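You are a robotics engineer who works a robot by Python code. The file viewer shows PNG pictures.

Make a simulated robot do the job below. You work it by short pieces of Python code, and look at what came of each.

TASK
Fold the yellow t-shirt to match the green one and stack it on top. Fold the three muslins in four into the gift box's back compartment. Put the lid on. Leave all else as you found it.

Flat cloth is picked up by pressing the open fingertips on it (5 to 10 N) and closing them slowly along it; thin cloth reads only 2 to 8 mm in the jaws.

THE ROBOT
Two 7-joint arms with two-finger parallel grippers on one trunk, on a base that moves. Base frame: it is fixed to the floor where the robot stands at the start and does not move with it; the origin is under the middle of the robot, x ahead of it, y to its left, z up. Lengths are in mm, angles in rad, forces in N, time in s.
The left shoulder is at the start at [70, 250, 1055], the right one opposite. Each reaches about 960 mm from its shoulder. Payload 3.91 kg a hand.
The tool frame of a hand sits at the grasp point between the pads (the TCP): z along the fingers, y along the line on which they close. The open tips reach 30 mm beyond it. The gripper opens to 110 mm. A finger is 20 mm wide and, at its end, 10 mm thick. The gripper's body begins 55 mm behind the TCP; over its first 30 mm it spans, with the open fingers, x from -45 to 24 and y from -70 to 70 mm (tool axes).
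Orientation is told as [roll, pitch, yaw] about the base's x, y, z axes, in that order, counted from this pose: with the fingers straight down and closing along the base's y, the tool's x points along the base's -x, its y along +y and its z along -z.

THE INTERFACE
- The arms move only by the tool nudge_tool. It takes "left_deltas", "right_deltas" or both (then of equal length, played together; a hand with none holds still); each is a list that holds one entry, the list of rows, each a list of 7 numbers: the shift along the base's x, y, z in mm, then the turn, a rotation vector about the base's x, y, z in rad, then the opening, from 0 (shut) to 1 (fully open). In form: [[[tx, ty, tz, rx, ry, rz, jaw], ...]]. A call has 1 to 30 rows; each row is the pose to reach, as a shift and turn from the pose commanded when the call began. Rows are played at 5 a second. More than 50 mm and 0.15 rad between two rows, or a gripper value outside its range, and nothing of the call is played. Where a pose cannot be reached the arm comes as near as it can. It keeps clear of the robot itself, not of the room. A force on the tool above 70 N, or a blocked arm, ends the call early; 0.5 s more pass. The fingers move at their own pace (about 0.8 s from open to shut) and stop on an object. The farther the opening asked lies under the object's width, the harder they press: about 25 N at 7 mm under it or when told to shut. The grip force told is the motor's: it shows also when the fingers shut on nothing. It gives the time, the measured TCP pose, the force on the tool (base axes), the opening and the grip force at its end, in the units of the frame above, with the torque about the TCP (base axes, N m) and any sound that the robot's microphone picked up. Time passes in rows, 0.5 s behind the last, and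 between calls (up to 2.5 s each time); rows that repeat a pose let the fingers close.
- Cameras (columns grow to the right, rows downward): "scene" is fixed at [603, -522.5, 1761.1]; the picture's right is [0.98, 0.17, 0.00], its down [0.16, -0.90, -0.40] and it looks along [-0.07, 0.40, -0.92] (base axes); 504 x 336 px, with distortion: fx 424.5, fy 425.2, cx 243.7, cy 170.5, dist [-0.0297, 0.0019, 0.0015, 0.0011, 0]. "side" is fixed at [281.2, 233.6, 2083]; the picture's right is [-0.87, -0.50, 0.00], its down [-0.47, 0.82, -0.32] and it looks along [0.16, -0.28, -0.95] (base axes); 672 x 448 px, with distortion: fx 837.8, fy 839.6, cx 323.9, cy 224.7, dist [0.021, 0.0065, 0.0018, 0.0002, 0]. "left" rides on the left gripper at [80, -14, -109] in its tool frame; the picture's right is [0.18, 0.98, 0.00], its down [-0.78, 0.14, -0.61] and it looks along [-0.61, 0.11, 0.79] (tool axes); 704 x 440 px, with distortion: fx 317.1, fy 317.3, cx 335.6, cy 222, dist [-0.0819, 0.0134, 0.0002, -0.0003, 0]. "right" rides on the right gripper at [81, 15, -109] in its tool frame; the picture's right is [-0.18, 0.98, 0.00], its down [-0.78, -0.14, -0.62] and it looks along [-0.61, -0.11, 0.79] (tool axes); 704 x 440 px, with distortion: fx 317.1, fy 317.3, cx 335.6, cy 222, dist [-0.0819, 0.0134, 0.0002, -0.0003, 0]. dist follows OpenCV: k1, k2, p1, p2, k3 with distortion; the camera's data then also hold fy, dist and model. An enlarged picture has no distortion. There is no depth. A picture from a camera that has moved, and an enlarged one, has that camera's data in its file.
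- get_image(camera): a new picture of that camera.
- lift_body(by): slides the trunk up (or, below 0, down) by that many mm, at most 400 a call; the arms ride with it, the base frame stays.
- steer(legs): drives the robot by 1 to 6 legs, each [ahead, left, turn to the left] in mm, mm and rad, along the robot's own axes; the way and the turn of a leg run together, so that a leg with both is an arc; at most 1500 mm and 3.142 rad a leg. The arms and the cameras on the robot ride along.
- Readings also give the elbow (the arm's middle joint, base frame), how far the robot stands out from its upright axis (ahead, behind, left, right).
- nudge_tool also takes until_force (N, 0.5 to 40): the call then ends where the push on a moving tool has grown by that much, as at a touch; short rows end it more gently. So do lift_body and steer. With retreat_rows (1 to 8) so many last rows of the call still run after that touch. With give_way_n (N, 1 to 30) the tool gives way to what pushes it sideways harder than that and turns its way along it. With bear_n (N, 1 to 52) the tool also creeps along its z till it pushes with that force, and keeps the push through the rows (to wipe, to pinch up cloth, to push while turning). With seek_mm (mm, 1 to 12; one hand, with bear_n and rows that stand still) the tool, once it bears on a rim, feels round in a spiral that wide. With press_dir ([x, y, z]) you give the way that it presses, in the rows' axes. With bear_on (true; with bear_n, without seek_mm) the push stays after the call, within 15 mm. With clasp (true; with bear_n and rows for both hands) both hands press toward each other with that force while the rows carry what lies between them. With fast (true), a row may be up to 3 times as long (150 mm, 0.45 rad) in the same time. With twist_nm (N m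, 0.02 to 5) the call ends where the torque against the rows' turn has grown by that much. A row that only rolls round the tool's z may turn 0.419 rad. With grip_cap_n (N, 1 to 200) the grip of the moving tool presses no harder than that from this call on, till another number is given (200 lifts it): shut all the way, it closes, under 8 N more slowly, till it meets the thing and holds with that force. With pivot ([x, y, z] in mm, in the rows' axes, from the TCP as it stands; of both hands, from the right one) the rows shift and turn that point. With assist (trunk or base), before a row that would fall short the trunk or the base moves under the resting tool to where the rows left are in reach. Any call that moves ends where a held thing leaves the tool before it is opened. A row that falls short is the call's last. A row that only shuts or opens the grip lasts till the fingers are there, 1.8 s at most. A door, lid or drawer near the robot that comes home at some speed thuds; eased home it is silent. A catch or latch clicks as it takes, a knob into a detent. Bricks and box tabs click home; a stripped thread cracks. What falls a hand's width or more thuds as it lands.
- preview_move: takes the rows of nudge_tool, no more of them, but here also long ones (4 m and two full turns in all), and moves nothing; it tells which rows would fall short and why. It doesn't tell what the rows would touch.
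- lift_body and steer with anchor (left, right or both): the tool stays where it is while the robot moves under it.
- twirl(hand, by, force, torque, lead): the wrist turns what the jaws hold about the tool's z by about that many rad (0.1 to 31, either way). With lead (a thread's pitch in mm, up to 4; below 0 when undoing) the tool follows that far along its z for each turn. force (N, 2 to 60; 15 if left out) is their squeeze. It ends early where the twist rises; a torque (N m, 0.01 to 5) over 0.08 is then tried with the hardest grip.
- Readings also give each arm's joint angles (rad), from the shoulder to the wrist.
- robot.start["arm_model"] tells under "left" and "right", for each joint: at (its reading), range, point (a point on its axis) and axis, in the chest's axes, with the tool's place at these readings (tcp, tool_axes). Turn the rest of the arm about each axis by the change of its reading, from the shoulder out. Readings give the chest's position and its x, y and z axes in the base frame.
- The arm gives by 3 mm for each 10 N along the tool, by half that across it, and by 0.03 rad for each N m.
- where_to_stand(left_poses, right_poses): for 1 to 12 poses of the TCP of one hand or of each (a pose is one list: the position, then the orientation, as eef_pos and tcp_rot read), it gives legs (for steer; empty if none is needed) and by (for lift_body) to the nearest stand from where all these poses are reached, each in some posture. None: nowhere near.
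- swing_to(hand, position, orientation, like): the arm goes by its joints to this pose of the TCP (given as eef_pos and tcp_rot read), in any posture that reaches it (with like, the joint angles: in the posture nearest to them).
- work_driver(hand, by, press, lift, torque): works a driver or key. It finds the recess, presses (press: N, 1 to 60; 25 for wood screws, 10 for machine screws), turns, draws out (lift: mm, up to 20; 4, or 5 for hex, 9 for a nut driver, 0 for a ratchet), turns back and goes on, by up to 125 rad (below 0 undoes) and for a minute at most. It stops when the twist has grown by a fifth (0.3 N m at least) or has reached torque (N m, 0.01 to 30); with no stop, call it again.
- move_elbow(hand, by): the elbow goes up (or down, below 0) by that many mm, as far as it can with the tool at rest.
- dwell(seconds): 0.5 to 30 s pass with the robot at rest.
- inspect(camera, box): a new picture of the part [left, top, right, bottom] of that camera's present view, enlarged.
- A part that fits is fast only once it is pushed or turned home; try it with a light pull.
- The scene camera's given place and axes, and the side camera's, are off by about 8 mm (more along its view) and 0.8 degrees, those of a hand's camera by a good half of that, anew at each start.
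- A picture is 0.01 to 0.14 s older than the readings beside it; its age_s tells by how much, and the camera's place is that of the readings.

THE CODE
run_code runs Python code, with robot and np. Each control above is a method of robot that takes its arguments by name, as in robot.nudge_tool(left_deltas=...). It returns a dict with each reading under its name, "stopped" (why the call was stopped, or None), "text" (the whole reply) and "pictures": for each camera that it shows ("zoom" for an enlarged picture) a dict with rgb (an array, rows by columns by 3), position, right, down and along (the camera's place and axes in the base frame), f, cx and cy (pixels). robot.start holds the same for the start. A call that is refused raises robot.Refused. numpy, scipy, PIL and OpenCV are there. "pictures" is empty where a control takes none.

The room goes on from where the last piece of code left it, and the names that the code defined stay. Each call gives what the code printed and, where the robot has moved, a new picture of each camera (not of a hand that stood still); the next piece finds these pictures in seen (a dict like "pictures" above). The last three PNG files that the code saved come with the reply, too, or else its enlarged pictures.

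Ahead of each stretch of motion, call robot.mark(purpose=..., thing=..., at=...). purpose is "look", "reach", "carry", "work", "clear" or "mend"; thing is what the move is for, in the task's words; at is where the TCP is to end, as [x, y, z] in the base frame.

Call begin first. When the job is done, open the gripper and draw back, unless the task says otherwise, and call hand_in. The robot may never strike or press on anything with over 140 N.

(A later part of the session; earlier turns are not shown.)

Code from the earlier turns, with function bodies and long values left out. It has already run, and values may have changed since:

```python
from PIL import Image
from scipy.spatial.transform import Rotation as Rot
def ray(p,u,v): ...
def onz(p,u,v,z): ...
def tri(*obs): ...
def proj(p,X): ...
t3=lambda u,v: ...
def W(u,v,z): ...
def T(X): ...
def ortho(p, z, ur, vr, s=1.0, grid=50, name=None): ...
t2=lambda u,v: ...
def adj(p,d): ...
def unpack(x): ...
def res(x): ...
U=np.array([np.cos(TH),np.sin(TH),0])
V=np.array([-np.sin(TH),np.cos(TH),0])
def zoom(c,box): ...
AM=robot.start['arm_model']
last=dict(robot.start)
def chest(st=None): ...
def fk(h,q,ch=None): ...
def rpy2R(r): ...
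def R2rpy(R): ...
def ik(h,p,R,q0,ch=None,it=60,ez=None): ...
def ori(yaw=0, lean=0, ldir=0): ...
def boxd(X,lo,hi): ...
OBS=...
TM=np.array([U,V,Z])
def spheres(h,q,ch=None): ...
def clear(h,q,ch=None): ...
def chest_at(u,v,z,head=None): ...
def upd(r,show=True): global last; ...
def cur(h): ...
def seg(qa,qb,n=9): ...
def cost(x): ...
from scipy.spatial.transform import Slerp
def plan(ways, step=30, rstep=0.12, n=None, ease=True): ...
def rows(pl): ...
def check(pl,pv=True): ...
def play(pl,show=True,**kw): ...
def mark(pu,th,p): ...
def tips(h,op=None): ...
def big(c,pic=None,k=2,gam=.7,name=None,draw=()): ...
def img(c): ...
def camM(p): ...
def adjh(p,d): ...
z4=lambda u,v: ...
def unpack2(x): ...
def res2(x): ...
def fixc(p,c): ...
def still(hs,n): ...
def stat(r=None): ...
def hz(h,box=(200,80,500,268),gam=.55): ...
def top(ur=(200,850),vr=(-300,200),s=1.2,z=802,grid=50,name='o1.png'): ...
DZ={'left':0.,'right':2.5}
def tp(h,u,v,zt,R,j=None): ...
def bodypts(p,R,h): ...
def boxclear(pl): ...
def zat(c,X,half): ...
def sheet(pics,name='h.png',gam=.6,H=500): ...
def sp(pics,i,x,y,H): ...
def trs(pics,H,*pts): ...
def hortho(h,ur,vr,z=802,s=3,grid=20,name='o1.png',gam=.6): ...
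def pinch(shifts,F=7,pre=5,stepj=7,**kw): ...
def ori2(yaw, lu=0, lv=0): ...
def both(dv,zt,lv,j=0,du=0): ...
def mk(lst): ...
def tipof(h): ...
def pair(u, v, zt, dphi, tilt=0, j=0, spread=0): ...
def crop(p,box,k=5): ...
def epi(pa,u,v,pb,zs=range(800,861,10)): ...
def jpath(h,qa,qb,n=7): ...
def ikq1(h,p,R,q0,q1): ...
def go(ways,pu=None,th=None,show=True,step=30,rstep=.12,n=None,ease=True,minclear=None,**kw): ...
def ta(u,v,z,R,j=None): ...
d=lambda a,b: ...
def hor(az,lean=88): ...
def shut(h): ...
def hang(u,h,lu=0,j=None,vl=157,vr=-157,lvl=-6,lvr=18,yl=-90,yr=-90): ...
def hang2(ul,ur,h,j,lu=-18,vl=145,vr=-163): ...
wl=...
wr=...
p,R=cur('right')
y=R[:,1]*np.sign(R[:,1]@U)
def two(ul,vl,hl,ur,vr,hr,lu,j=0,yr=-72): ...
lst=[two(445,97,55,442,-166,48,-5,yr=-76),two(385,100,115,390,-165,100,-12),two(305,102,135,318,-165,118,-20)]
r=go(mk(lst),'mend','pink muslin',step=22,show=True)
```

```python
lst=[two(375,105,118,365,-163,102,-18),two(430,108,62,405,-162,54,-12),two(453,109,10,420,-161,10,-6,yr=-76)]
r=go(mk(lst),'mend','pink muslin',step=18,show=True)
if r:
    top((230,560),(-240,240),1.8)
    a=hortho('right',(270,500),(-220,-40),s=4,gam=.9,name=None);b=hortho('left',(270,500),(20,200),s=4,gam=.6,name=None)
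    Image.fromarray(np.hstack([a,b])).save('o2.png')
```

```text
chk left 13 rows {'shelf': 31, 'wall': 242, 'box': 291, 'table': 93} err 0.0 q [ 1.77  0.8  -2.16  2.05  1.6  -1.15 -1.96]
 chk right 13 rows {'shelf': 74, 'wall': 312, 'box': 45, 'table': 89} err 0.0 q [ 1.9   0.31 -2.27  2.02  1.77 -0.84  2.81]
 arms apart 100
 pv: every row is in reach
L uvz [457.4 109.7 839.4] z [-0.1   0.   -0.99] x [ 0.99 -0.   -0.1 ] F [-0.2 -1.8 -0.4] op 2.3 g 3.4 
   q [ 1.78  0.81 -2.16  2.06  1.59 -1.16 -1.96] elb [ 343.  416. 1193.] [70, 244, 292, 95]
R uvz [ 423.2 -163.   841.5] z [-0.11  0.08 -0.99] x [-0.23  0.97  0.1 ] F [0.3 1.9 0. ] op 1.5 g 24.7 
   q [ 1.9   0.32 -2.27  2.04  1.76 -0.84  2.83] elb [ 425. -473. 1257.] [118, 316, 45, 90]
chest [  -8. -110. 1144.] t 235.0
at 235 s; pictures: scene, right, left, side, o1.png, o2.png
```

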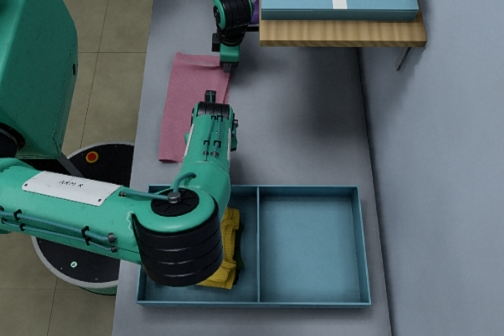

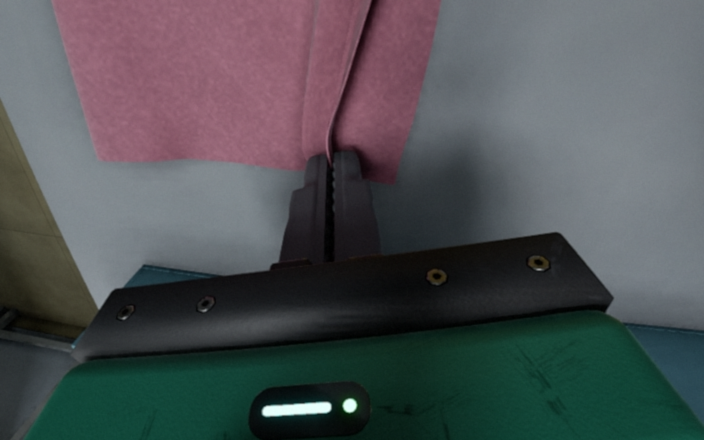

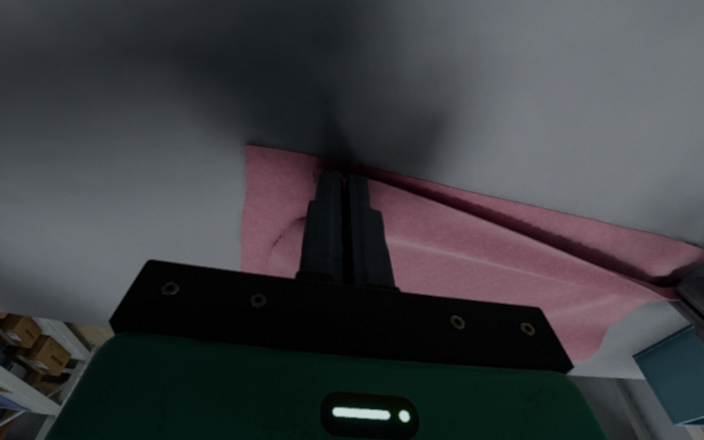

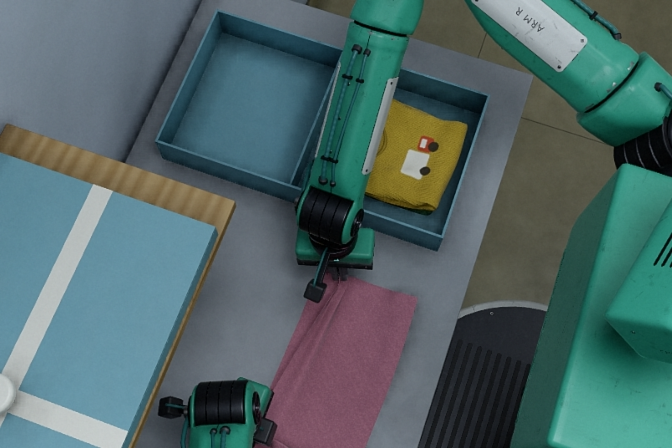

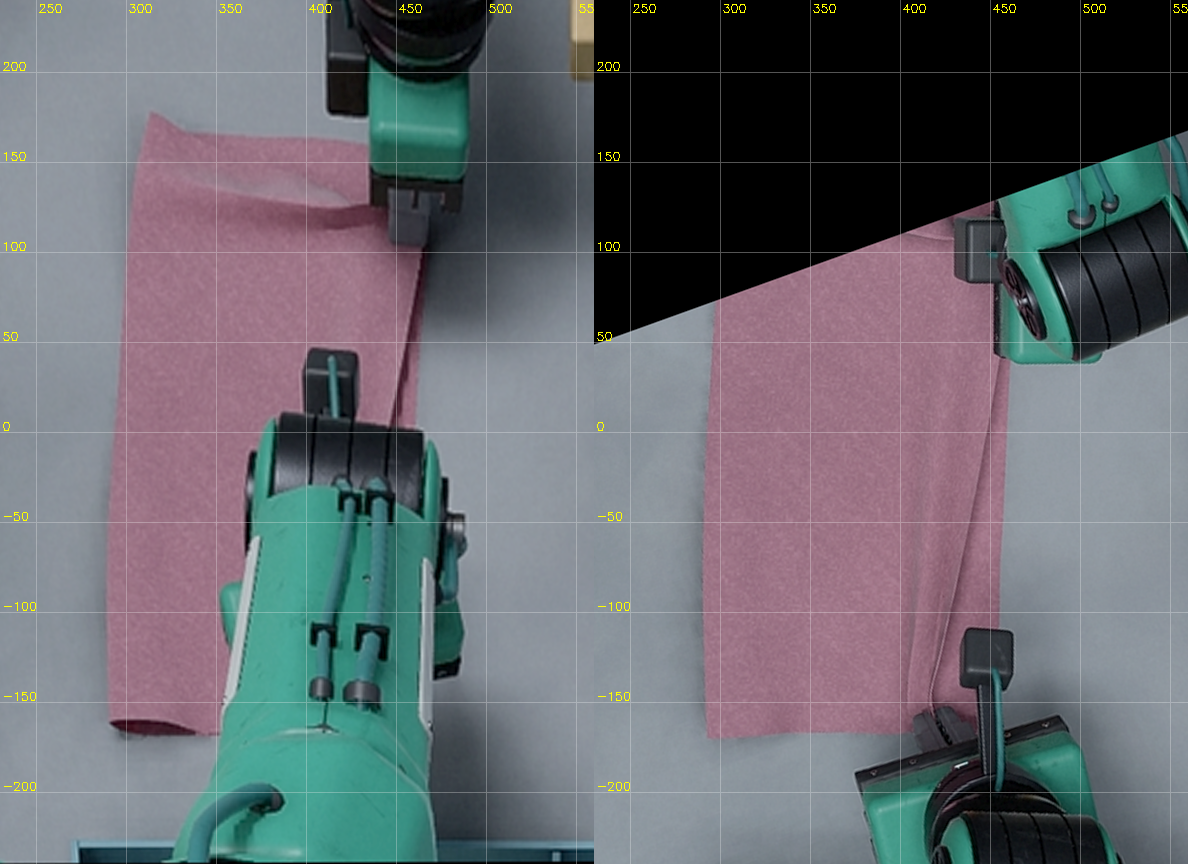

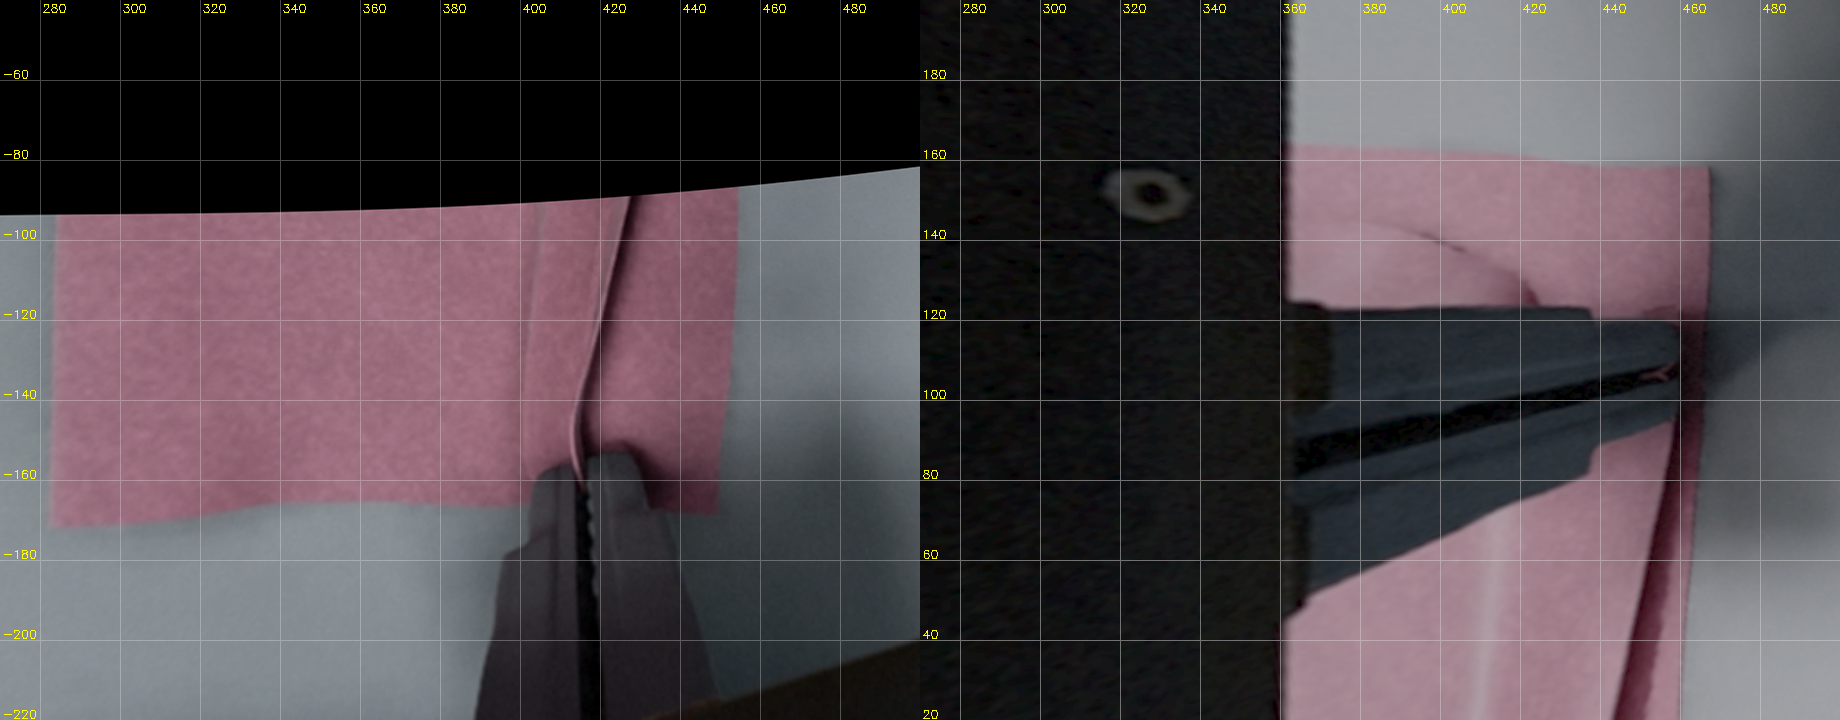

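```python
mark('clear','pink muslin',W(455,120,890))
def two(ul,vl,hl,ur,vr,hr,lu,j=0,yr=-76): return tp('left',ul,vl,hl,ori2(-180,lu,0),j),tp('right',ur,vr,hr,ori2(yr,lu,4),j)
a=[two(453,108,10,420,-160,11,-6,16),two(453,108,10,420,-160,12,-6,16),two(453,116,9,428,-159,15,-6,36),two(454,126,9,436,-158,18,-6,56),two(454,130,14,440,-157,26,-5,64),two(454,130,35,440,-157,45,-3,64),two(454,125,60,440,-157,65,0,60)]
r=play(mk(a))
top((230,560),(-240,240),1.8)
a=hortho('right',(270,500),(-220,-40),s=4,gam=.9,name=None);b=hortho('left',(270,500),(20,200),s=4,gam=.6,name=None)
Image.fromarray(np.hstack([a,b])).save('o2.png')
```

```text
L uvz [453.4 125.2 890.4] z [-0. -0. -1.] x [ 1.  0. -0.] F [0.5 0.3 0.1] op 59.7 g 0.1 
   q [ 1.89  0.9  -2.14  2.17  1.56 -1.2  -1.92] elb [ 312.  441. 1217.] [56, 259, 318, 147]
R uvz [ 439.9 -159.   897.6] z [-0.    0.06 -1.  ] x [-0.25  0.97  0.06] F [-0.1  0.4  0. ] op 59.7 g 0.0 
   q [ 2.02  0.32 -2.23  2.07  1.76 -0.88  2.86] elb [ 407. -473. 1303.] [80, 306, 92, 152]
chest [  -8. -110. 1146.] t 237.2
at 237 s; pictures: scene, right, left, side, o1.png, o2.png
```

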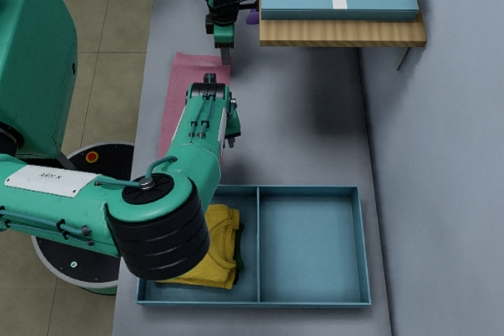

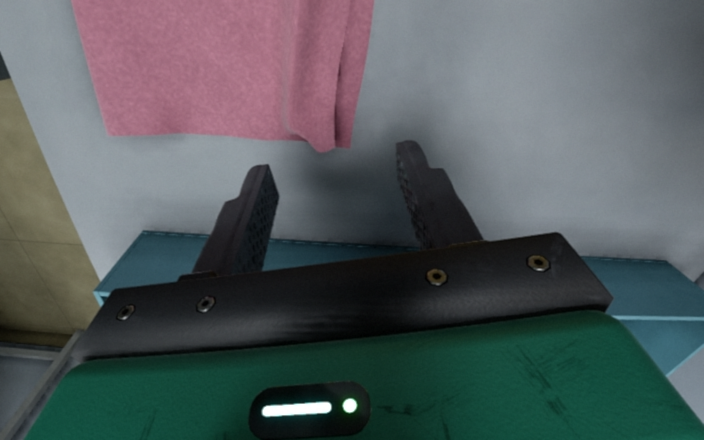

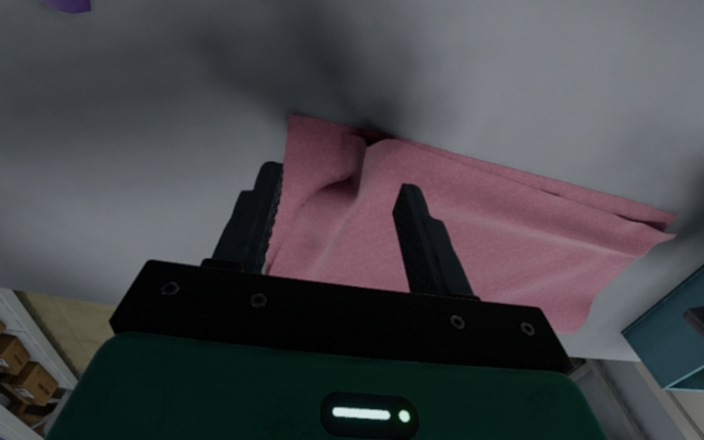

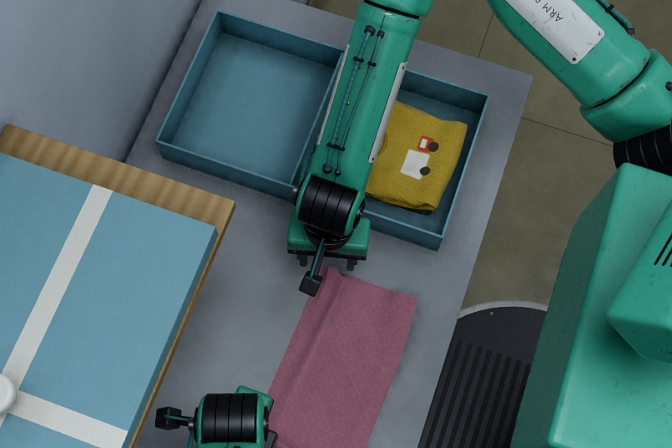

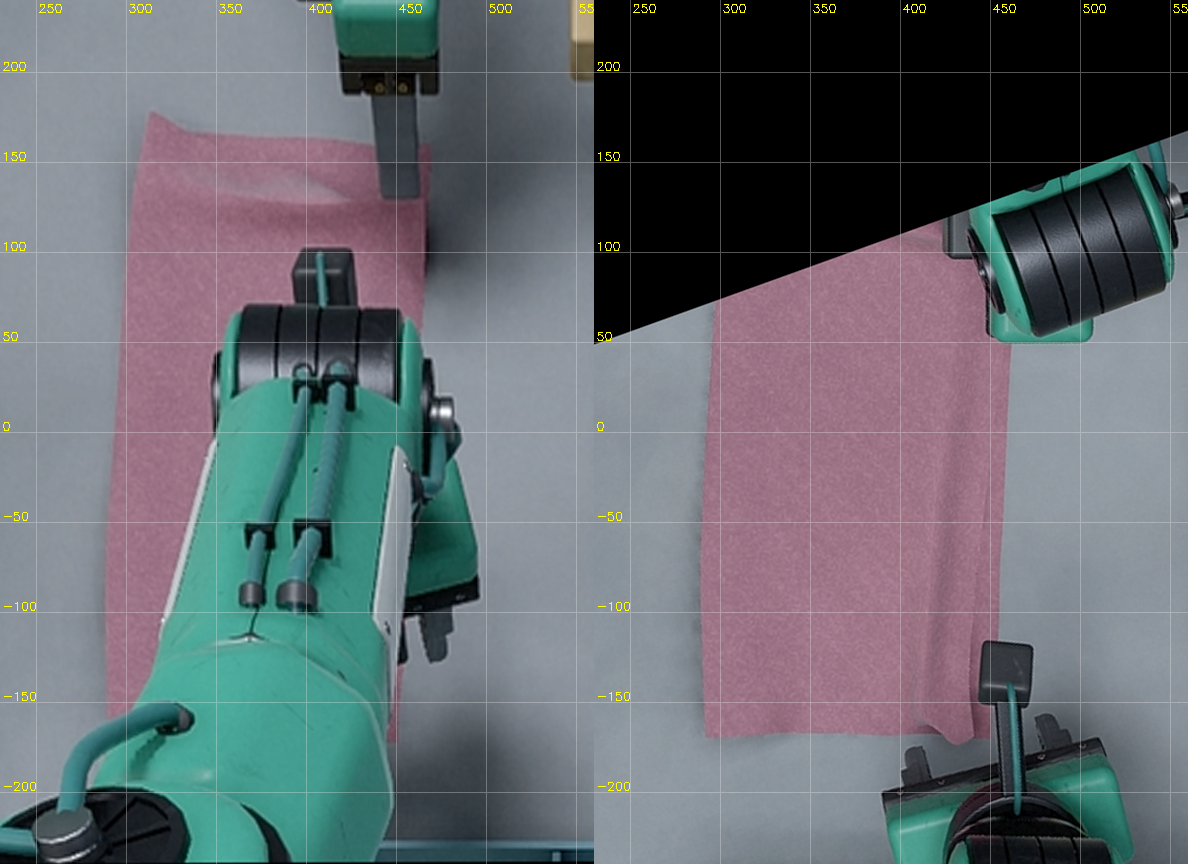

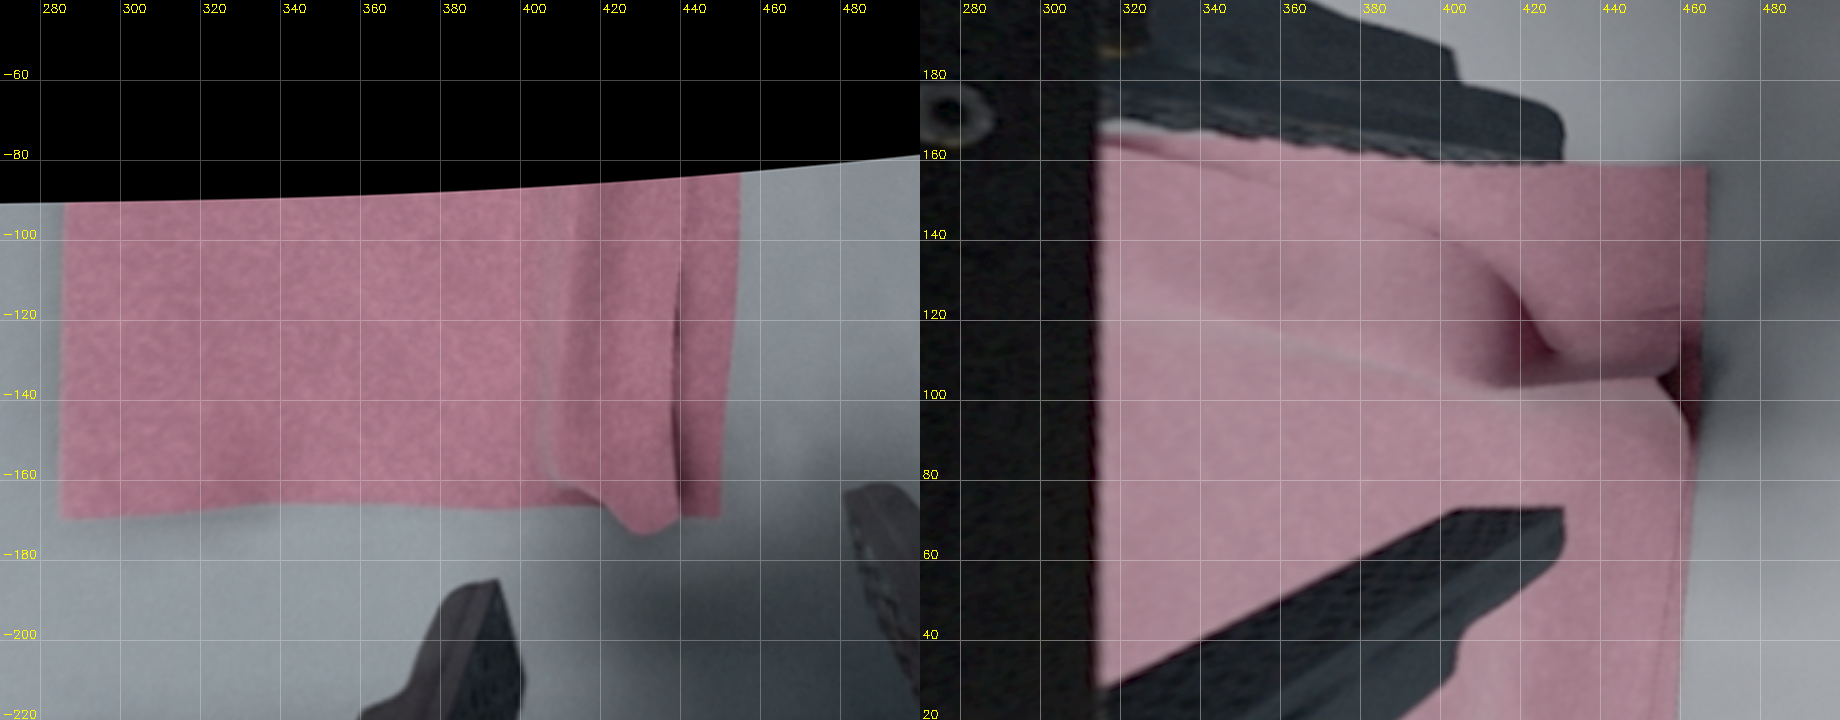

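```python
for bv in(-280,-380,-460):
  for cz in (1145,):
    ch=chest_at(-8,bv,cz)
    for name,(u,hh,lu) in dict(P1=(722,330,25),P2=(570,160,0),P3=(712,15,0)).items():
        s=''
        for ez in(1150,1250,1330):
            p,R,_=tp('left',u,-320,hh,ori2(-90,lu,-4));q,e=ik('left',p,R,[2.1,.3,-2,1.3,2,-1.4,-.5],ch,ez=ez)
            s+=f" | ez{ez} e{e:.0f} elb{T(fk('left',q,ch)[2][3]).round()} sh{clear('left',q,ch)['shelf']}"
        print(bv,name,s)
wl=[tp('left',440,-20,55,ori2(-182,0,0),44),tp('left',429,-137,30,ori2(-183,-2,0),42)]
wr=[tp('right',345,-150,55,ori2(-35,2,2),46),tp('right',304,-137,30,ori2(-3,3,0),42)]
pl=plan({'left':wl,'right':wr},step=30,rstep=.14);check(pl)
```

```text
-280 P1  | ez1150 e0 elb[ 466.  -25. 1150.] sh-43 | ez1250 e0 elb[ 450.   10. 1250.] sh-32 | ez1330 e0 elb[ 420.    1. 1330.] sh22
-280 P2  | ez1150 e0 elb[ 459.   48. 1150.] sh-32 | ez1250 e0 elb[ 447.   37. 1250.] sh-24 | ez1330 e0 elb[ 420.   -1. 1330.] sh-1
-280 P3  | ez1150 e0 elb[ 465.  -54. 1150.] sh-28 | ez1250 e202 elb[ 430. -155. 1252.] sh36 | ez1330 e527 elb[ 365. -187. 1358.] sh121
-380 P1  | ez1150 e0 elb[ 454.  -32. 1150.] sh-34 | ez1250 e0 elb[ 431.   -2. 1250.] sh-21 | ez1330 e0 elb[ 402.  -13. 1330.] sh29
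-380 P2  | ez1150 e0 elb[ 430.   37. 1150.] sh-15 | ez1250 e0 elb[ 420.   27. 1250.] sh-8 | ez1330 e0 elb[ 401.  -11. 1330.] sh10
-380 P3  | ez1150 e0 elb[ 460.  -59. 1150.] sh-26 | ez1250 e83 elb[ 451. -149. 1251.] sh13 | ez1330 e451 elb[ 398. -250. 1332.] sh136
-460 P1  | ez1150 e0 elb[ 432.  -47. 1150.] sh-16 | ez1250 e0 elb[ 404.  -21. 1250.] sh-4 | ez1330 e0 elb[ 376.  -35. 1330.] sh41
-460 P2  | ez1150 e0 elb[ 395.   20. 1150.] sh5 | ez1250 e0 elb[ 386.    9. 1250.] sh12 | ez1330 e0 elb[ 373.  -29. 1330.] sh28
-460 P3  | ez1150 e0 elb[ 444.  -77. 1150.] sh-16 | ez1250 e38 elb[ 449. -157. 1250.] sh19 | ez1330 e380 elb[ 417. -247. 1334.] sh123
 chk left 11 rows {'shelf': 6, 'wall': 257, 'box': 68, 'table': 114} err 0.0 q [ 1.71  0.21 -1.98  1.91  1.62 -1.17 -1.54]
 chk right 11 rows {'shelf': 85, 'wall': 312, 'box': 70, 'table': 116} err 0.0 q [ 2.    0.08 -2.23  2.34  1.42 -0.86  2.24]
 arms apart -1
 pv: every row is in reach
at 237 s; pictures: scene, side
```

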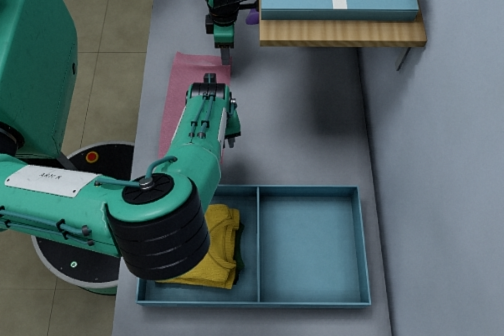

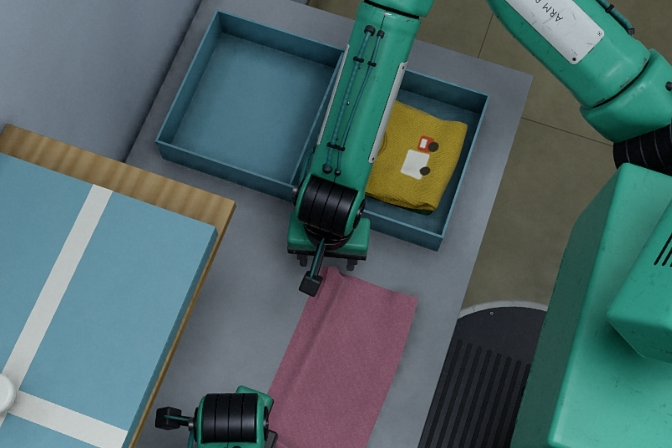

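```python
print(stat())
```

```text
L uvz [453.4 125.2 890.4] z [-0. -0. -1.] x [ 1.  0. -0.] F [0.5 0.3 0.1] op 59.7 g 0.1 
   q [ 1.89  0.9  -2.14  2.17  1.56 -1.2  -1.92] elb [ 312.  441. 1217.] [56, 259, 318, 147]
R uvz [ 439.9 -159.   897.6] z [-0.    0.06 -1.  ] x [-0.25  0.97  0.06] F [-0.1  0.4  0. ] op 59.7 g 0.0 
   q [ 2.02  0.32 -2.23  2.07  1.76 -0.88  2.86] elb [ 407. -473. 1303.] [80, 306, 92, 152]
chest [  -8. -110. 1146.] t 237.2
None
at 237 s; pictures: none, as the robot has not moved
```

```python
print(OBS, DZ)
top((220,830),(-560,680),0.75,802,50,name='o1.png')
a=img('scene');b=img('side')
Image.fromarray(a['rgb']).resize((1008,672)).save('o2.png');Image.fromarray(b['rgb']).resize((1008,672)).save('o3.png')
```

```text
{'shelf': (array([ 528., -107., 1156.]), array([ 830.,  620., 1260.])), 'wall': (array([  820., -2000.,     0.]), array([1500., 2000., 3000.])), 'box': (array([ 283., -513.,  800.]), array([ 763., -252.,  871.])), 'table': (array([ 218., -615.,  770.]), array([830., 900., 800.]))} {'left': 0.0, 'right': 2.5}
at 237 s; pictures: o1.png, o2.png, o3.png
```

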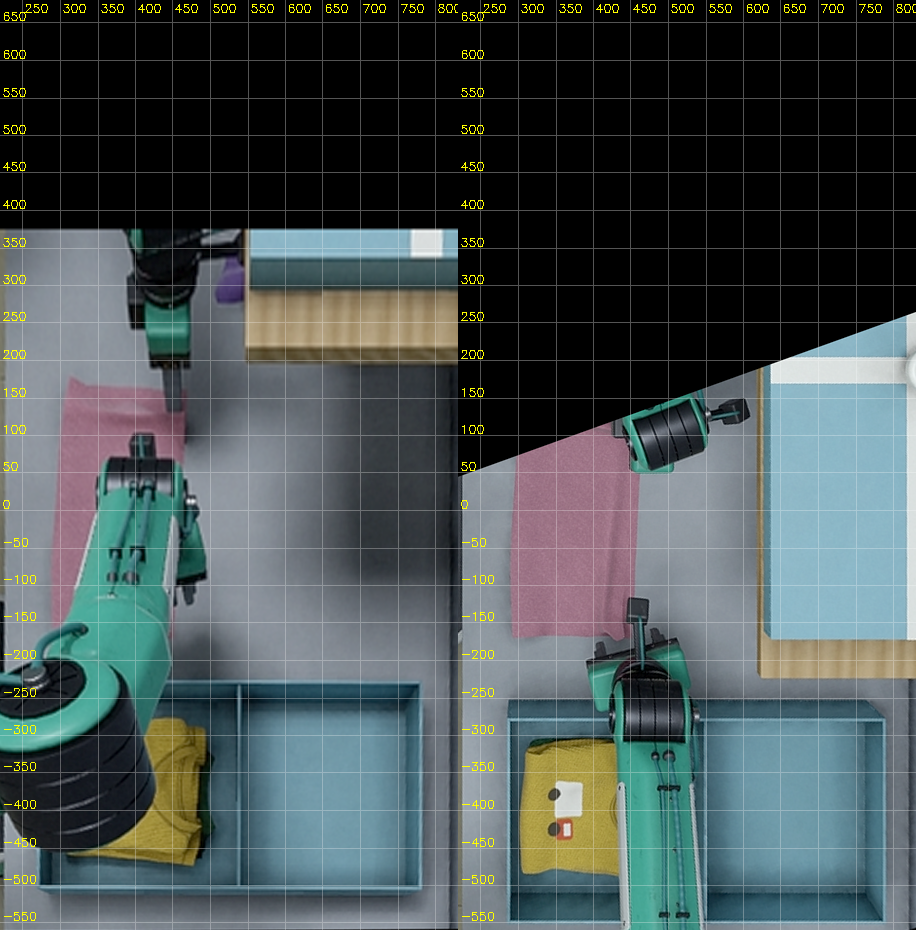

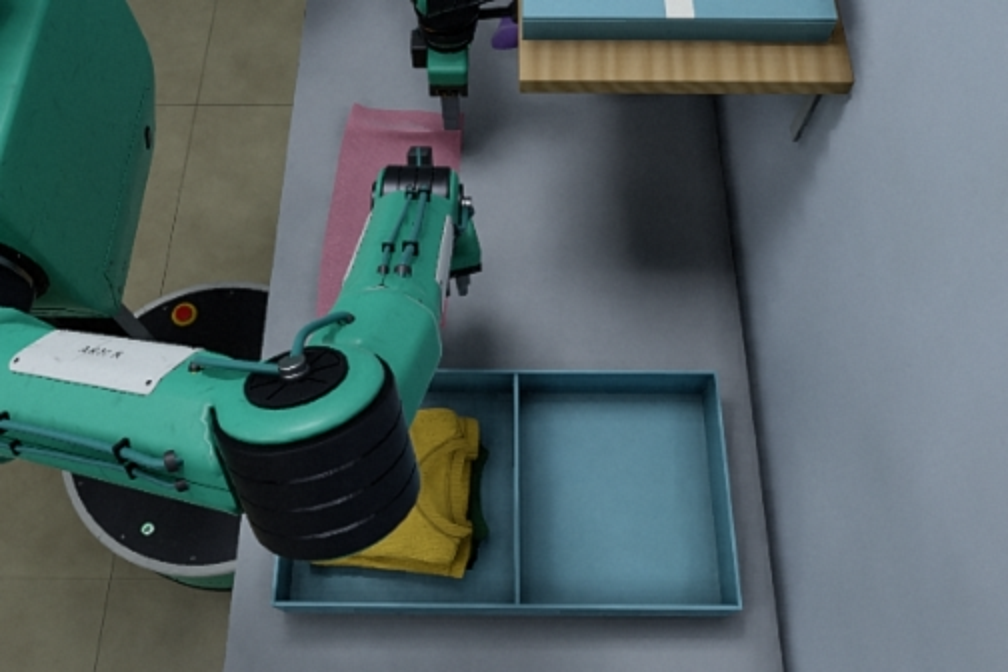

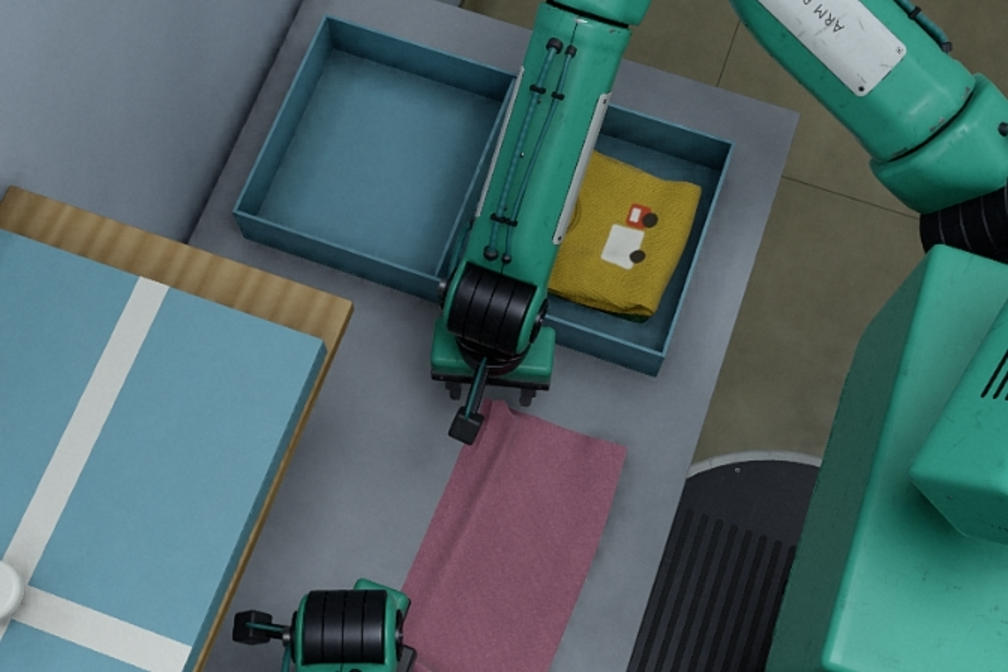

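```python
top((260,500),(-200,200),2.2,802,20,name='o1.png')
a=hortho('left',(260,500),(-200,200),802,2.2,20,name=None);b=hortho('right',(260,500),(-200,200),802,2.2,20,name=None)
Image.fromarray(np.hstack([a,b])).save('o2.png')
print(AM['left']['range'],AM['right']['range'])
print([l for l in last['text'].split('\n') if 'trunk' in l or 'stands' in l])
t,Rt,P,A=fk('left',np.array(last['left_joint angles']));print(np.linalg.norm(P[3]-P[1]),np.linalg.norm(P[5]-P[3]),np.linalg.norm(t-P[5]),T(P[1]))
```

```text
[[-1.15192, 2.96706], [-0.40143, 2.56563], [-2.56563, 2.56563], [0.03491, 2.51327], [-2.86234, 2.86234], [-2.00713, 2.00713], [-3.00197, 3.00197]] [[-1.15192, 2.96706], [-0.40143, 2.56563], [-2.56563, 2.56563], [0.03491, 2.51327], [-2.86234, 2.86234], [-2.00713, 2.00713], [-3.00197, 3.00197]]
['trunk travel left (down, up): [-580.0, 360.0]', 'stands out: [570.0, 290.0, 640.0, 440.0]']
400.43504505784074 370.5469604120848 190.01409846970375 [  58.67  140.06 1146.03]
at 237 s; pictures: o1.png, o2.png
```

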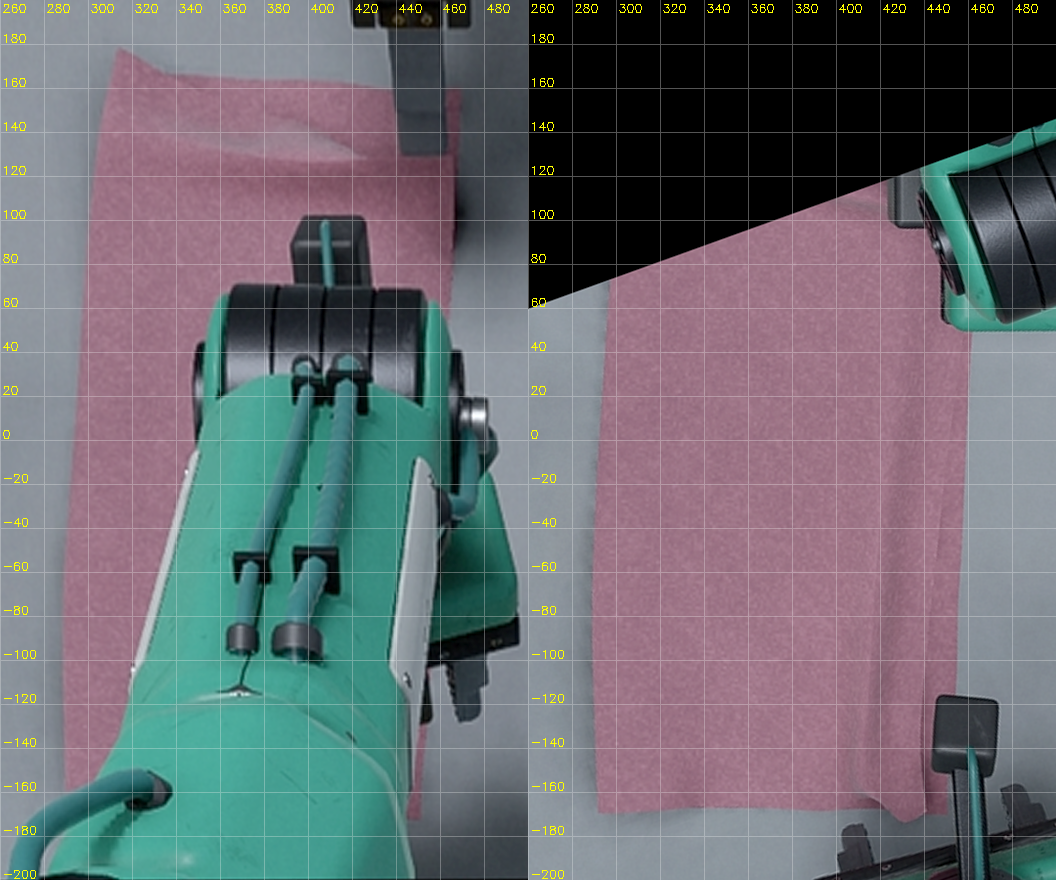

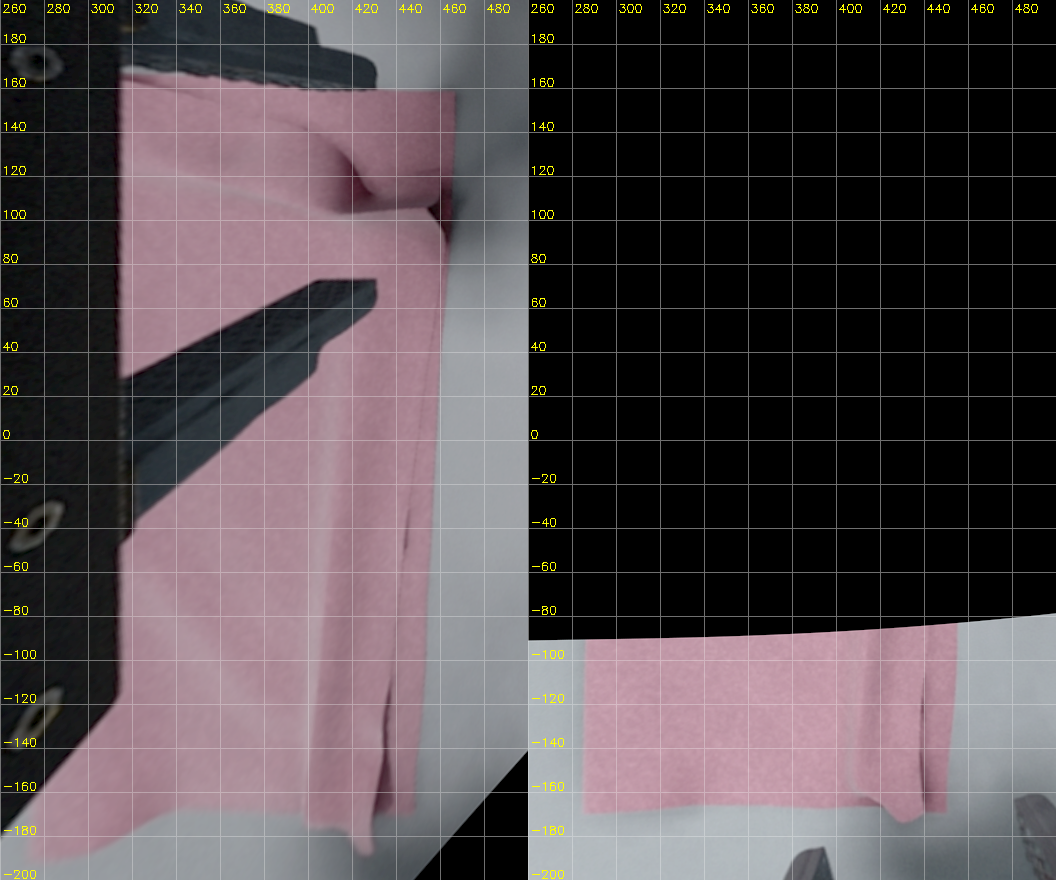

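```python
def simw(ways,Q,ch=None,nn=8,verbose=True):
    # follow waypoints with the min-norm model from joint angles Q
    Q=dict(Q);K=len(next(iter(ways.values())))
    for k in range(K):
        m={h:{} for h in ways};ap=1e9;em={h:0 for h in ways}
        st={h:fk(h,Q[h],ch)[:2] for h in ways}
        for a in np.linspace(0,1,nn+1)[1:]:
            for h in ways:
                p,R,j=ways[h][k];p0,R0=st[h]
                Ri=Slerp([0,1],Rot.from_matrix([R0,R]))(a).as_matrix()
                Q[h],e=ik(h,p0+(p-p0)*a,Ri,Q[h],ch,it=20);em[h]=max(em[h],e)
                for kk,v in clear(h,Q[h],ch).items(): m[h][kk]=min(m[h].get(kk,1e9),v)
            A_=spheres('left',Q['left'],ch);B_=spheres('right',Q['right'],ch)
            ap=min(ap,(np.linalg.norm(A_[:,None,:3]-B_[None,:,:3],axis=2)-A_[:,None,3]-B_[None,:,3]).min())
        if verbose:
            for h in ways: print(k,h[0],list(m[h].values()),'e',round(em[h]),'elb',T(fk(h,Q[h],ch)[2][3]).round(),'q',Q[h].round(2),'apart',int(ap))
    return Q
def Qnow(): return {h:np.array(last[h+'_joint angles']) for h in('left','right')}
def pr2(u,v,z,phi,tilt=0,j=0,d=110,out=4):
    # two hands side by side; phi=0: left far (+u), right near, closing along v; phi=90: left on +v, closing along u
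    a=np.radians(phi);ax=np.cos(a)*U+np.sin(a)*V;res=[]
    Rt=Rot.from_rotvec(-ax*np.radians(tilt)).as_matrix()
    for h,s,y in(('left',1,phi-180),('right',-1,phi)):
        R=Rt@ori(y,out,phi+(180 if s>0 else 0));t=W(u,v,z+DZ[h])+s*ax*d/2
        res.append((t-30*R[:,2],R,j))
    return tuple(res)
print(TM@pr2(500,0,900,90,25)[0][1][:,2])
w=mk([pr2(378,-3,850,-2.4,d=130),pr2(377,-3,807,-2.4),pr2(377,-3,930,-2.4),pr2(390,-3,1000,30),pr2(410,0,1060,90,10)])
Q=simw(w,Qnow())
for bv in(-450,-492,-540):
    print('base',bv);ch=chest_at(-8,bv,1146)
    w=mk([pr2(560,-382,1060,90,20),pr2(720,-382,1040,90,25),pr2(720,-382,965,90,25),pr2(640,-382,880,90,25),pr2(572,-382,812,90,20)])
    simw(w,Q,ch)
```

```text
[ 0.42 -0.07 -0.9 ]
0 l [45, 256, 189, 134] e 0 elb [ 404.  330. 1214.] q [ 1.79  0.54 -2.05  2.06  1.65 -1.18 -1.74] apart -12
0 r [84, 321, 97, 136] e 0 elb [ 423. -275. 1286.] q [ 1.96 -0.17 -2.03  2.03  1.65 -0.98  2.14] apart -12
1 l [46, 258, 177, 91] e 0 elb [ 411.  324. 1191.] q [ 1.73  0.53 -2.09  2.06  1.56 -1.12 -1.69] apart 31
1 r [98, 320, 182, 93] e 0 elb [ 429. -264. 1258.] q [ 1.89 -0.2  -2.11  1.99  1.57 -0.94  2.16] apart 31
2 l [31, 267, 181, 106] e 0 elb [ 385.  343. 1258.] q [ 1.92  0.58 -1.96  2.11  1.81 -1.28 -1.75] apart 32
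2 r [101, 322, 186, 109] e 0 elb [ 410. -309. 1328.] q [ 2.06 -0.08 -1.89  2.04  1.82 -1.09  2.03] apart 32
3 l [-1, 267, 241, 222] e 0 elb [ 344.  379. 1294.] q [ 2.07  0.69 -1.94  2.12  1.96 -1.33 -1.31] apart 29
3 r [125, 339, 240, 225] e 0 elb [ 409. -382. 1335.] q [ 2.07  0.1  -1.75  2.07  1.9  -1.22  1.35] apart 29
4 l [6, 296, 312, 290] e 0 elb [ 268.  420. 1341.] q [ 2.35  0.82 -2.    2.32  1.91 -1.26 -0.2 ] apart 19
4 r [64, 340, 275, 292] e 0 elb [ 409. -437. 1322.] q [ 2.04  0.24 -1.63  2.01  1.82 -1.39  0.17] apart 19
base -450
0 l [79, 225, 248, 308] e 0 elb [ 337.   19. 1345.] q [ 2.23  0.62 -2.03  2.    1.71 -1.15 -0.28] apart 34
0 r [258, 225, 250, 317] e 0 elb [ 416. -815. 1301.] q [ 2.    0.35 -1.73  1.83  1.61 -1.35 -0.09] apart 34
1 l [7, 75, 220, 291] e 0 elb [ 393.  -33. 1307.] q [ 2.05  0.47 -2.04  1.54  1.67 -1.06 -0.54] apart 34
1 r [292, 75, 222, 293] e 0 elb [ 442. -773. 1262.] q [ 1.88  0.24 -1.78  1.38  1.52 -1.25 -0.41] apart 34
2 l [-5, 75, 145, 216] e 0 elb [ 408.  -35. 1276.] q [ 1.96  0.46 -2.1   1.57  1.56 -0.96 -0.46] apart 34
2 r [292, 75, 147, 218] e 0 elb [ 451. -772. 1227.] q [ 1.79  0.24 -1.85  1.41  1.43 -1.16 -0.35] apart 34
3 l [-2, 85, 60, 131] e 0 elb [ 406.  -18. 1256.] q [ 1.91  0.51 -2.2   1.84  1.28 -0.88 -0.12] apart 34
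3 r [295, 85, 62, 133] e 0 elb [ 452. -790. 1200.] q [ 1.73  0.28 -1.94  1.68  1.23 -1.11 -0.05] apart 34
4 l [20, 163, 0, 71] e 0 elb [ 413.  -15. 1224.] q [ 1.83  0.51 -2.25  1.96  1.16 -0.88  0.04] apart 34
4 r [305, 163, 2, 73] e 0 elb [ 455. -791. 1166.] q [ 1.64  0.28 -1.99  1.8   1.16 -1.1   0.09] apart 34
base -492
0 l [87, 225, 248, 308] e 0 elb [ 316.   11. 1333.] q [ 2.24  0.72 -2.05  2.03  1.7  -1.17 -0.35] apart 34
0 r [290, 225, 250, 321] e 0 elb [ 425. -816. 1305.] q [ 1.99  0.24 -1.73  1.76  1.62 -1.35 -0.07] apart 34
1 l [17, 75, 220, 291] e 0 elb [ 379.  -44. 1302.] q [ 2.06  0.55 -2.05  1.57  1.66 -1.06 -0.6 ] apart 34
1 r [292, 75, 222, 293] e 0 elb [ 447. -776. 1263.] q [ 1.88  0.14 -1.78  1.3   1.53 -1.25 -0.4 ] apart 34
2 l [6, 75, 145, 216] e 0 elb [ 393.  -46. 1272.] q [ 1.97  0.55 -2.11  1.6   1.56 -0.95 -0.52] apart 34
2 r [292, 75, 147, 218] e 0 elb [ 456. -775. 1227.] q [ 1.79  0.14 -1.85  1.33  1.45 -1.16 -0.33] apart 34
3 l [9, 85, 60, 131] e 0 elb [ 387.  -24. 1249.] q [ 1.92  0.61 -2.21  1.86  1.27 -0.87 -0.2 ] apart 34
3 r [295, 85, 62, 133] e 0 elb [ 459. -791. 1203.] q [ 1.73  0.18 -1.94  1.6   1.26 -1.11 -0.03] apart 34
4 l [32, 163, 0, 71] e 0 elb [ 391.  -18. 1218.] q [ 1.83  0.62 -2.26  1.98  1.14 -0.87 -0.04] apart 34
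4 r [305, 163, 2, 73] e 0 elb [ 462. -790. 1169.] q [ 1.65  0.17 -1.99  1.72  1.2  -1.1   0.11] apart 34
base -540
0 l [99, 225, 248, 308] e 0 elb [ 288.   -2. 1316.] q [ 2.26  0.84 -2.07  2.04  1.69 -1.19 -0.45] apart 34
0 r [292, 225, 250, 321] e 0 elb [ 432. -817. 1306.] q [ 1.99  0.12 -1.72  1.66  1.63 -1.35 -0.05] apart 34
1 l [30, 75, 220, 291] e 0 elb [ 360.  -61. 1295.] q [ 2.07  0.65 -2.06  1.58  1.66 -1.06 -0.68] apart 34
1 r [292, 75, 222, 293] e 0 elb [ 449. -777. 1261.] q [ 1.87  0.02 -1.78  1.19  1.55 -1.25 -0.39] apart 34
2 l [22, 75, 145, 216] e 0 elb [ 374.  -62. 1266.] q [ 1.97  0.64 -2.12  1.61  1.56 -0.95 -0.6 ] apart 34
2 r [292, 75, 147, 218] e 0 elb [ 458. -777. 1225.] q [ 1.78  0.02 -1.85  1.22  1.47 -1.17 -0.33] apart 34
3 l [25, 85, 60, 131] e 0 elb [ 362.  -35. 1242.] q [ 1.92  0.72 -2.22  1.88  1.27 -0.86 -0.3 ] apart 34
3 r [295, 85, 62, 133] e 0 elb [ 462. -792. 1204.] q [ 1.73  0.06 -1.95  1.5   1.3  -1.11 -0.02] apart 34
4 l [48, 163, 0, 71] e 0 elb [ 362.  -26. 1212.] q [ 1.83  0.75 -2.27  2.    1.14 -0.86 -0.16] apart 34
4 r [305, 163, 2, 73] e 0 elb [ 465. -790. 1171.] q [ 1.65  0.05 -1.99  1.62  1.25 -1.09  0.12] apart 34
at 237 s; pictures: none, as the robot has not moved
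```

```python
OBS['shelf']=(np.array([528.,-107,1154]),np.array([830.,620,1178]))
OBS['lid']=(np.array([531.,-60,1178]),np.array([815.,440,1212]))
def simmin(ways,Q,ch,nn=5):
    Q=dict(Q);m=1e9;em=0
    for k in range(len(ways['left'])):
        for h in ways:
            p0,R0=fk(h,Q[h],ch)[:2];p,R,j=ways[h][k]
            for a in np.linspace(0,1,nn+1)[1:]:
                Q[h],e=ik(h,p0+(p-p0)*a,Slerp([0,1],Rot.from_matrix([R0,R]))(a).as_matrix(),Q[h],ch,it=20);em=max(em,e)
                c=clear(h,Q[h],ch);m=min(m,c['shelf'],c['lid'])
    return m,round(em)
w=mk([pr2(560,-382,1060,90,20),pr2(715,-382,1040,90,25),pr2(715,-382,965,90,25),pr2(640,-382,880,90,25),pr2(572,-382,812,90,20)])
for bz in(1050,1146,1250):
  for bu in(-8,-70,-130):
    print(bz,bu,[(bv,simmin(w,Q,chest_at(bu,bv,bz))) for bv in(-382,-440,-492)])
```

```text
1050 -8 [(-382, (0, 0)), (-440, (9, 0)), (-492, (20, 0))]
1050 -70 [(-382, (24, 0)), (-440, (34, 0)), (-492, (45, 0))]
1050 -130 [(-382, (57, 0)), (-440, (66, 0)), (-492, (76, 0))]
1146 -8 [(-382, (5, 0)), (-440, (13, 0)), (-492, (23, 0))]
1146 -70 [(-382, (26, 0)), (-440, (35, 0)), (-492, (46, 0))]
1146 -130 [(-382, (53, 0)), (-440, (62, 0)), (-492, (72, 0))]
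1250 -8 [(-382, (3, 0)), (-440, (14, 0)), (-492, (28, 0))]
1250 -70 [(-382, (35, 0)), (-440, (44, 0)), (-492, (54, 0))]
1250 -130 [(-382, (59, 0)), (-440, (68, 0)), (-492, (78, 0))]
at 237 s; pictures: none, as the robot has not moved
```

```python
a=pr2(378,-3,835,-2.4,j=44,d=116);b=pr2(377.5,-3,812,-2.4,j=44)
w={'left':[tp('left',446,62,58,ori(-181,2,180),50),a[0],b[0]],'right':[tp('right',345,-85,60,ori(-28,2,0),50),a[1],b[1]]}
pl=plan(w,step=30);check(pl);boxclear(pl)
```

```text
chk left 13 rows {'shelf': 47, 'wall': 255, 'box': 178, 'table': 96, 'lid': 50} err 0.0 q [ 1.73  0.53 -2.09  2.06  1.57 -1.13 -1.7 ]
 chk right 13 rows {'shelf': 81, 'wall': 310, 'box': 90, 'table': 98, 'lid': 122} err 0.0 q [ 1.9  -0.2  -2.11  1.99  1.58 -0.94  2.15]
 arms apart 11
 pv: every row is in reach
 body left box 174.6 table 95.1
 body right box 84.9 table 97.6
at 237 s; pictures: scene, side
```

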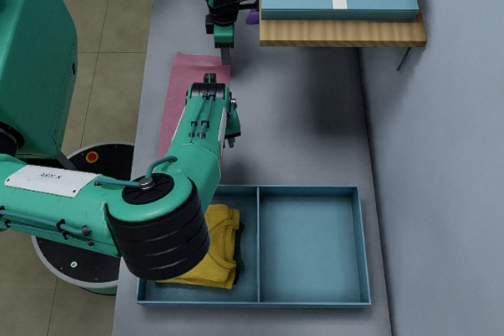

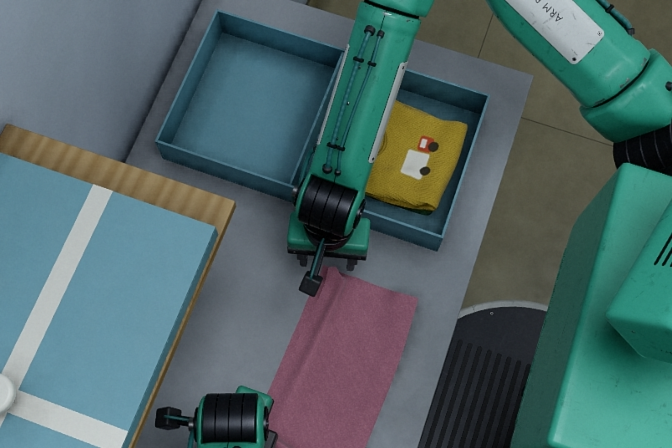

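```python
b=pr2(377.5,-3,809,-2.4,j=44)
w={'left':[tp('left',446,62,58,ori(-181,2,180),50),a[0],b[0]],'right':[tp('right',342,-88,60,ori(-26,2,0),50),a[1],b[1]]}
go(w,'reach','pink muslin')
A_=hortho('left',(270,490),(-120,120),802,2.4,20,name=None);B_=hortho('right',(270,490),(-120,120),802,2.4,20,name=None)
Image.fromarray(np.hstack([A_,B_])).save('o2.png')
```

```text
chk left 13 rows {'shelf': 47, 'wall': 255, 'box': 178, 'table': 93, 'lid': 49} err 0.0 q [ 1.73  0.53 -2.09  2.06  1.56 -1.13 -1.7 ]
 chk right 13 rows {'shelf': 82, 'wall': 310, 'box': 89, 'table': 95, 'lid': 123} err 0.0 q [ 1.9  -0.2  -2.11  1.99  1.58 -0.93  2.16]
 arms apart 12
 pv: every row is in reach
L uvz [434.7  -5.5 838.4] z [-0.07  0.   -1.  ] x [ 1.   -0.04 -0.07] F [ 0.1 -0.  -0.1] op 44.8 g 0.1 
   q [ 1.74  0.52 -2.1   2.07  1.57 -1.12 -1.69] elb [ 410.  323. 1196.] [48, 270, 178, 95, 50]
R uvz [319.7  -0.5 841.2] z [ 0.07  0.   -1.  ] x [-1.    0.05 -0.07] F [-0.4  0.3 -0.2] op 43.7 g 0.0 
   q [ 1.88 -0.19 -2.09  2.    1.56 -0.96  2.18] elb [ 431. -270. 1254.] [100, 318, 183, 97, 128]
chest [  -8. -109. 1145.] t 240.3
at 240 s; pictures: scene, right, left, side, o2.png
```

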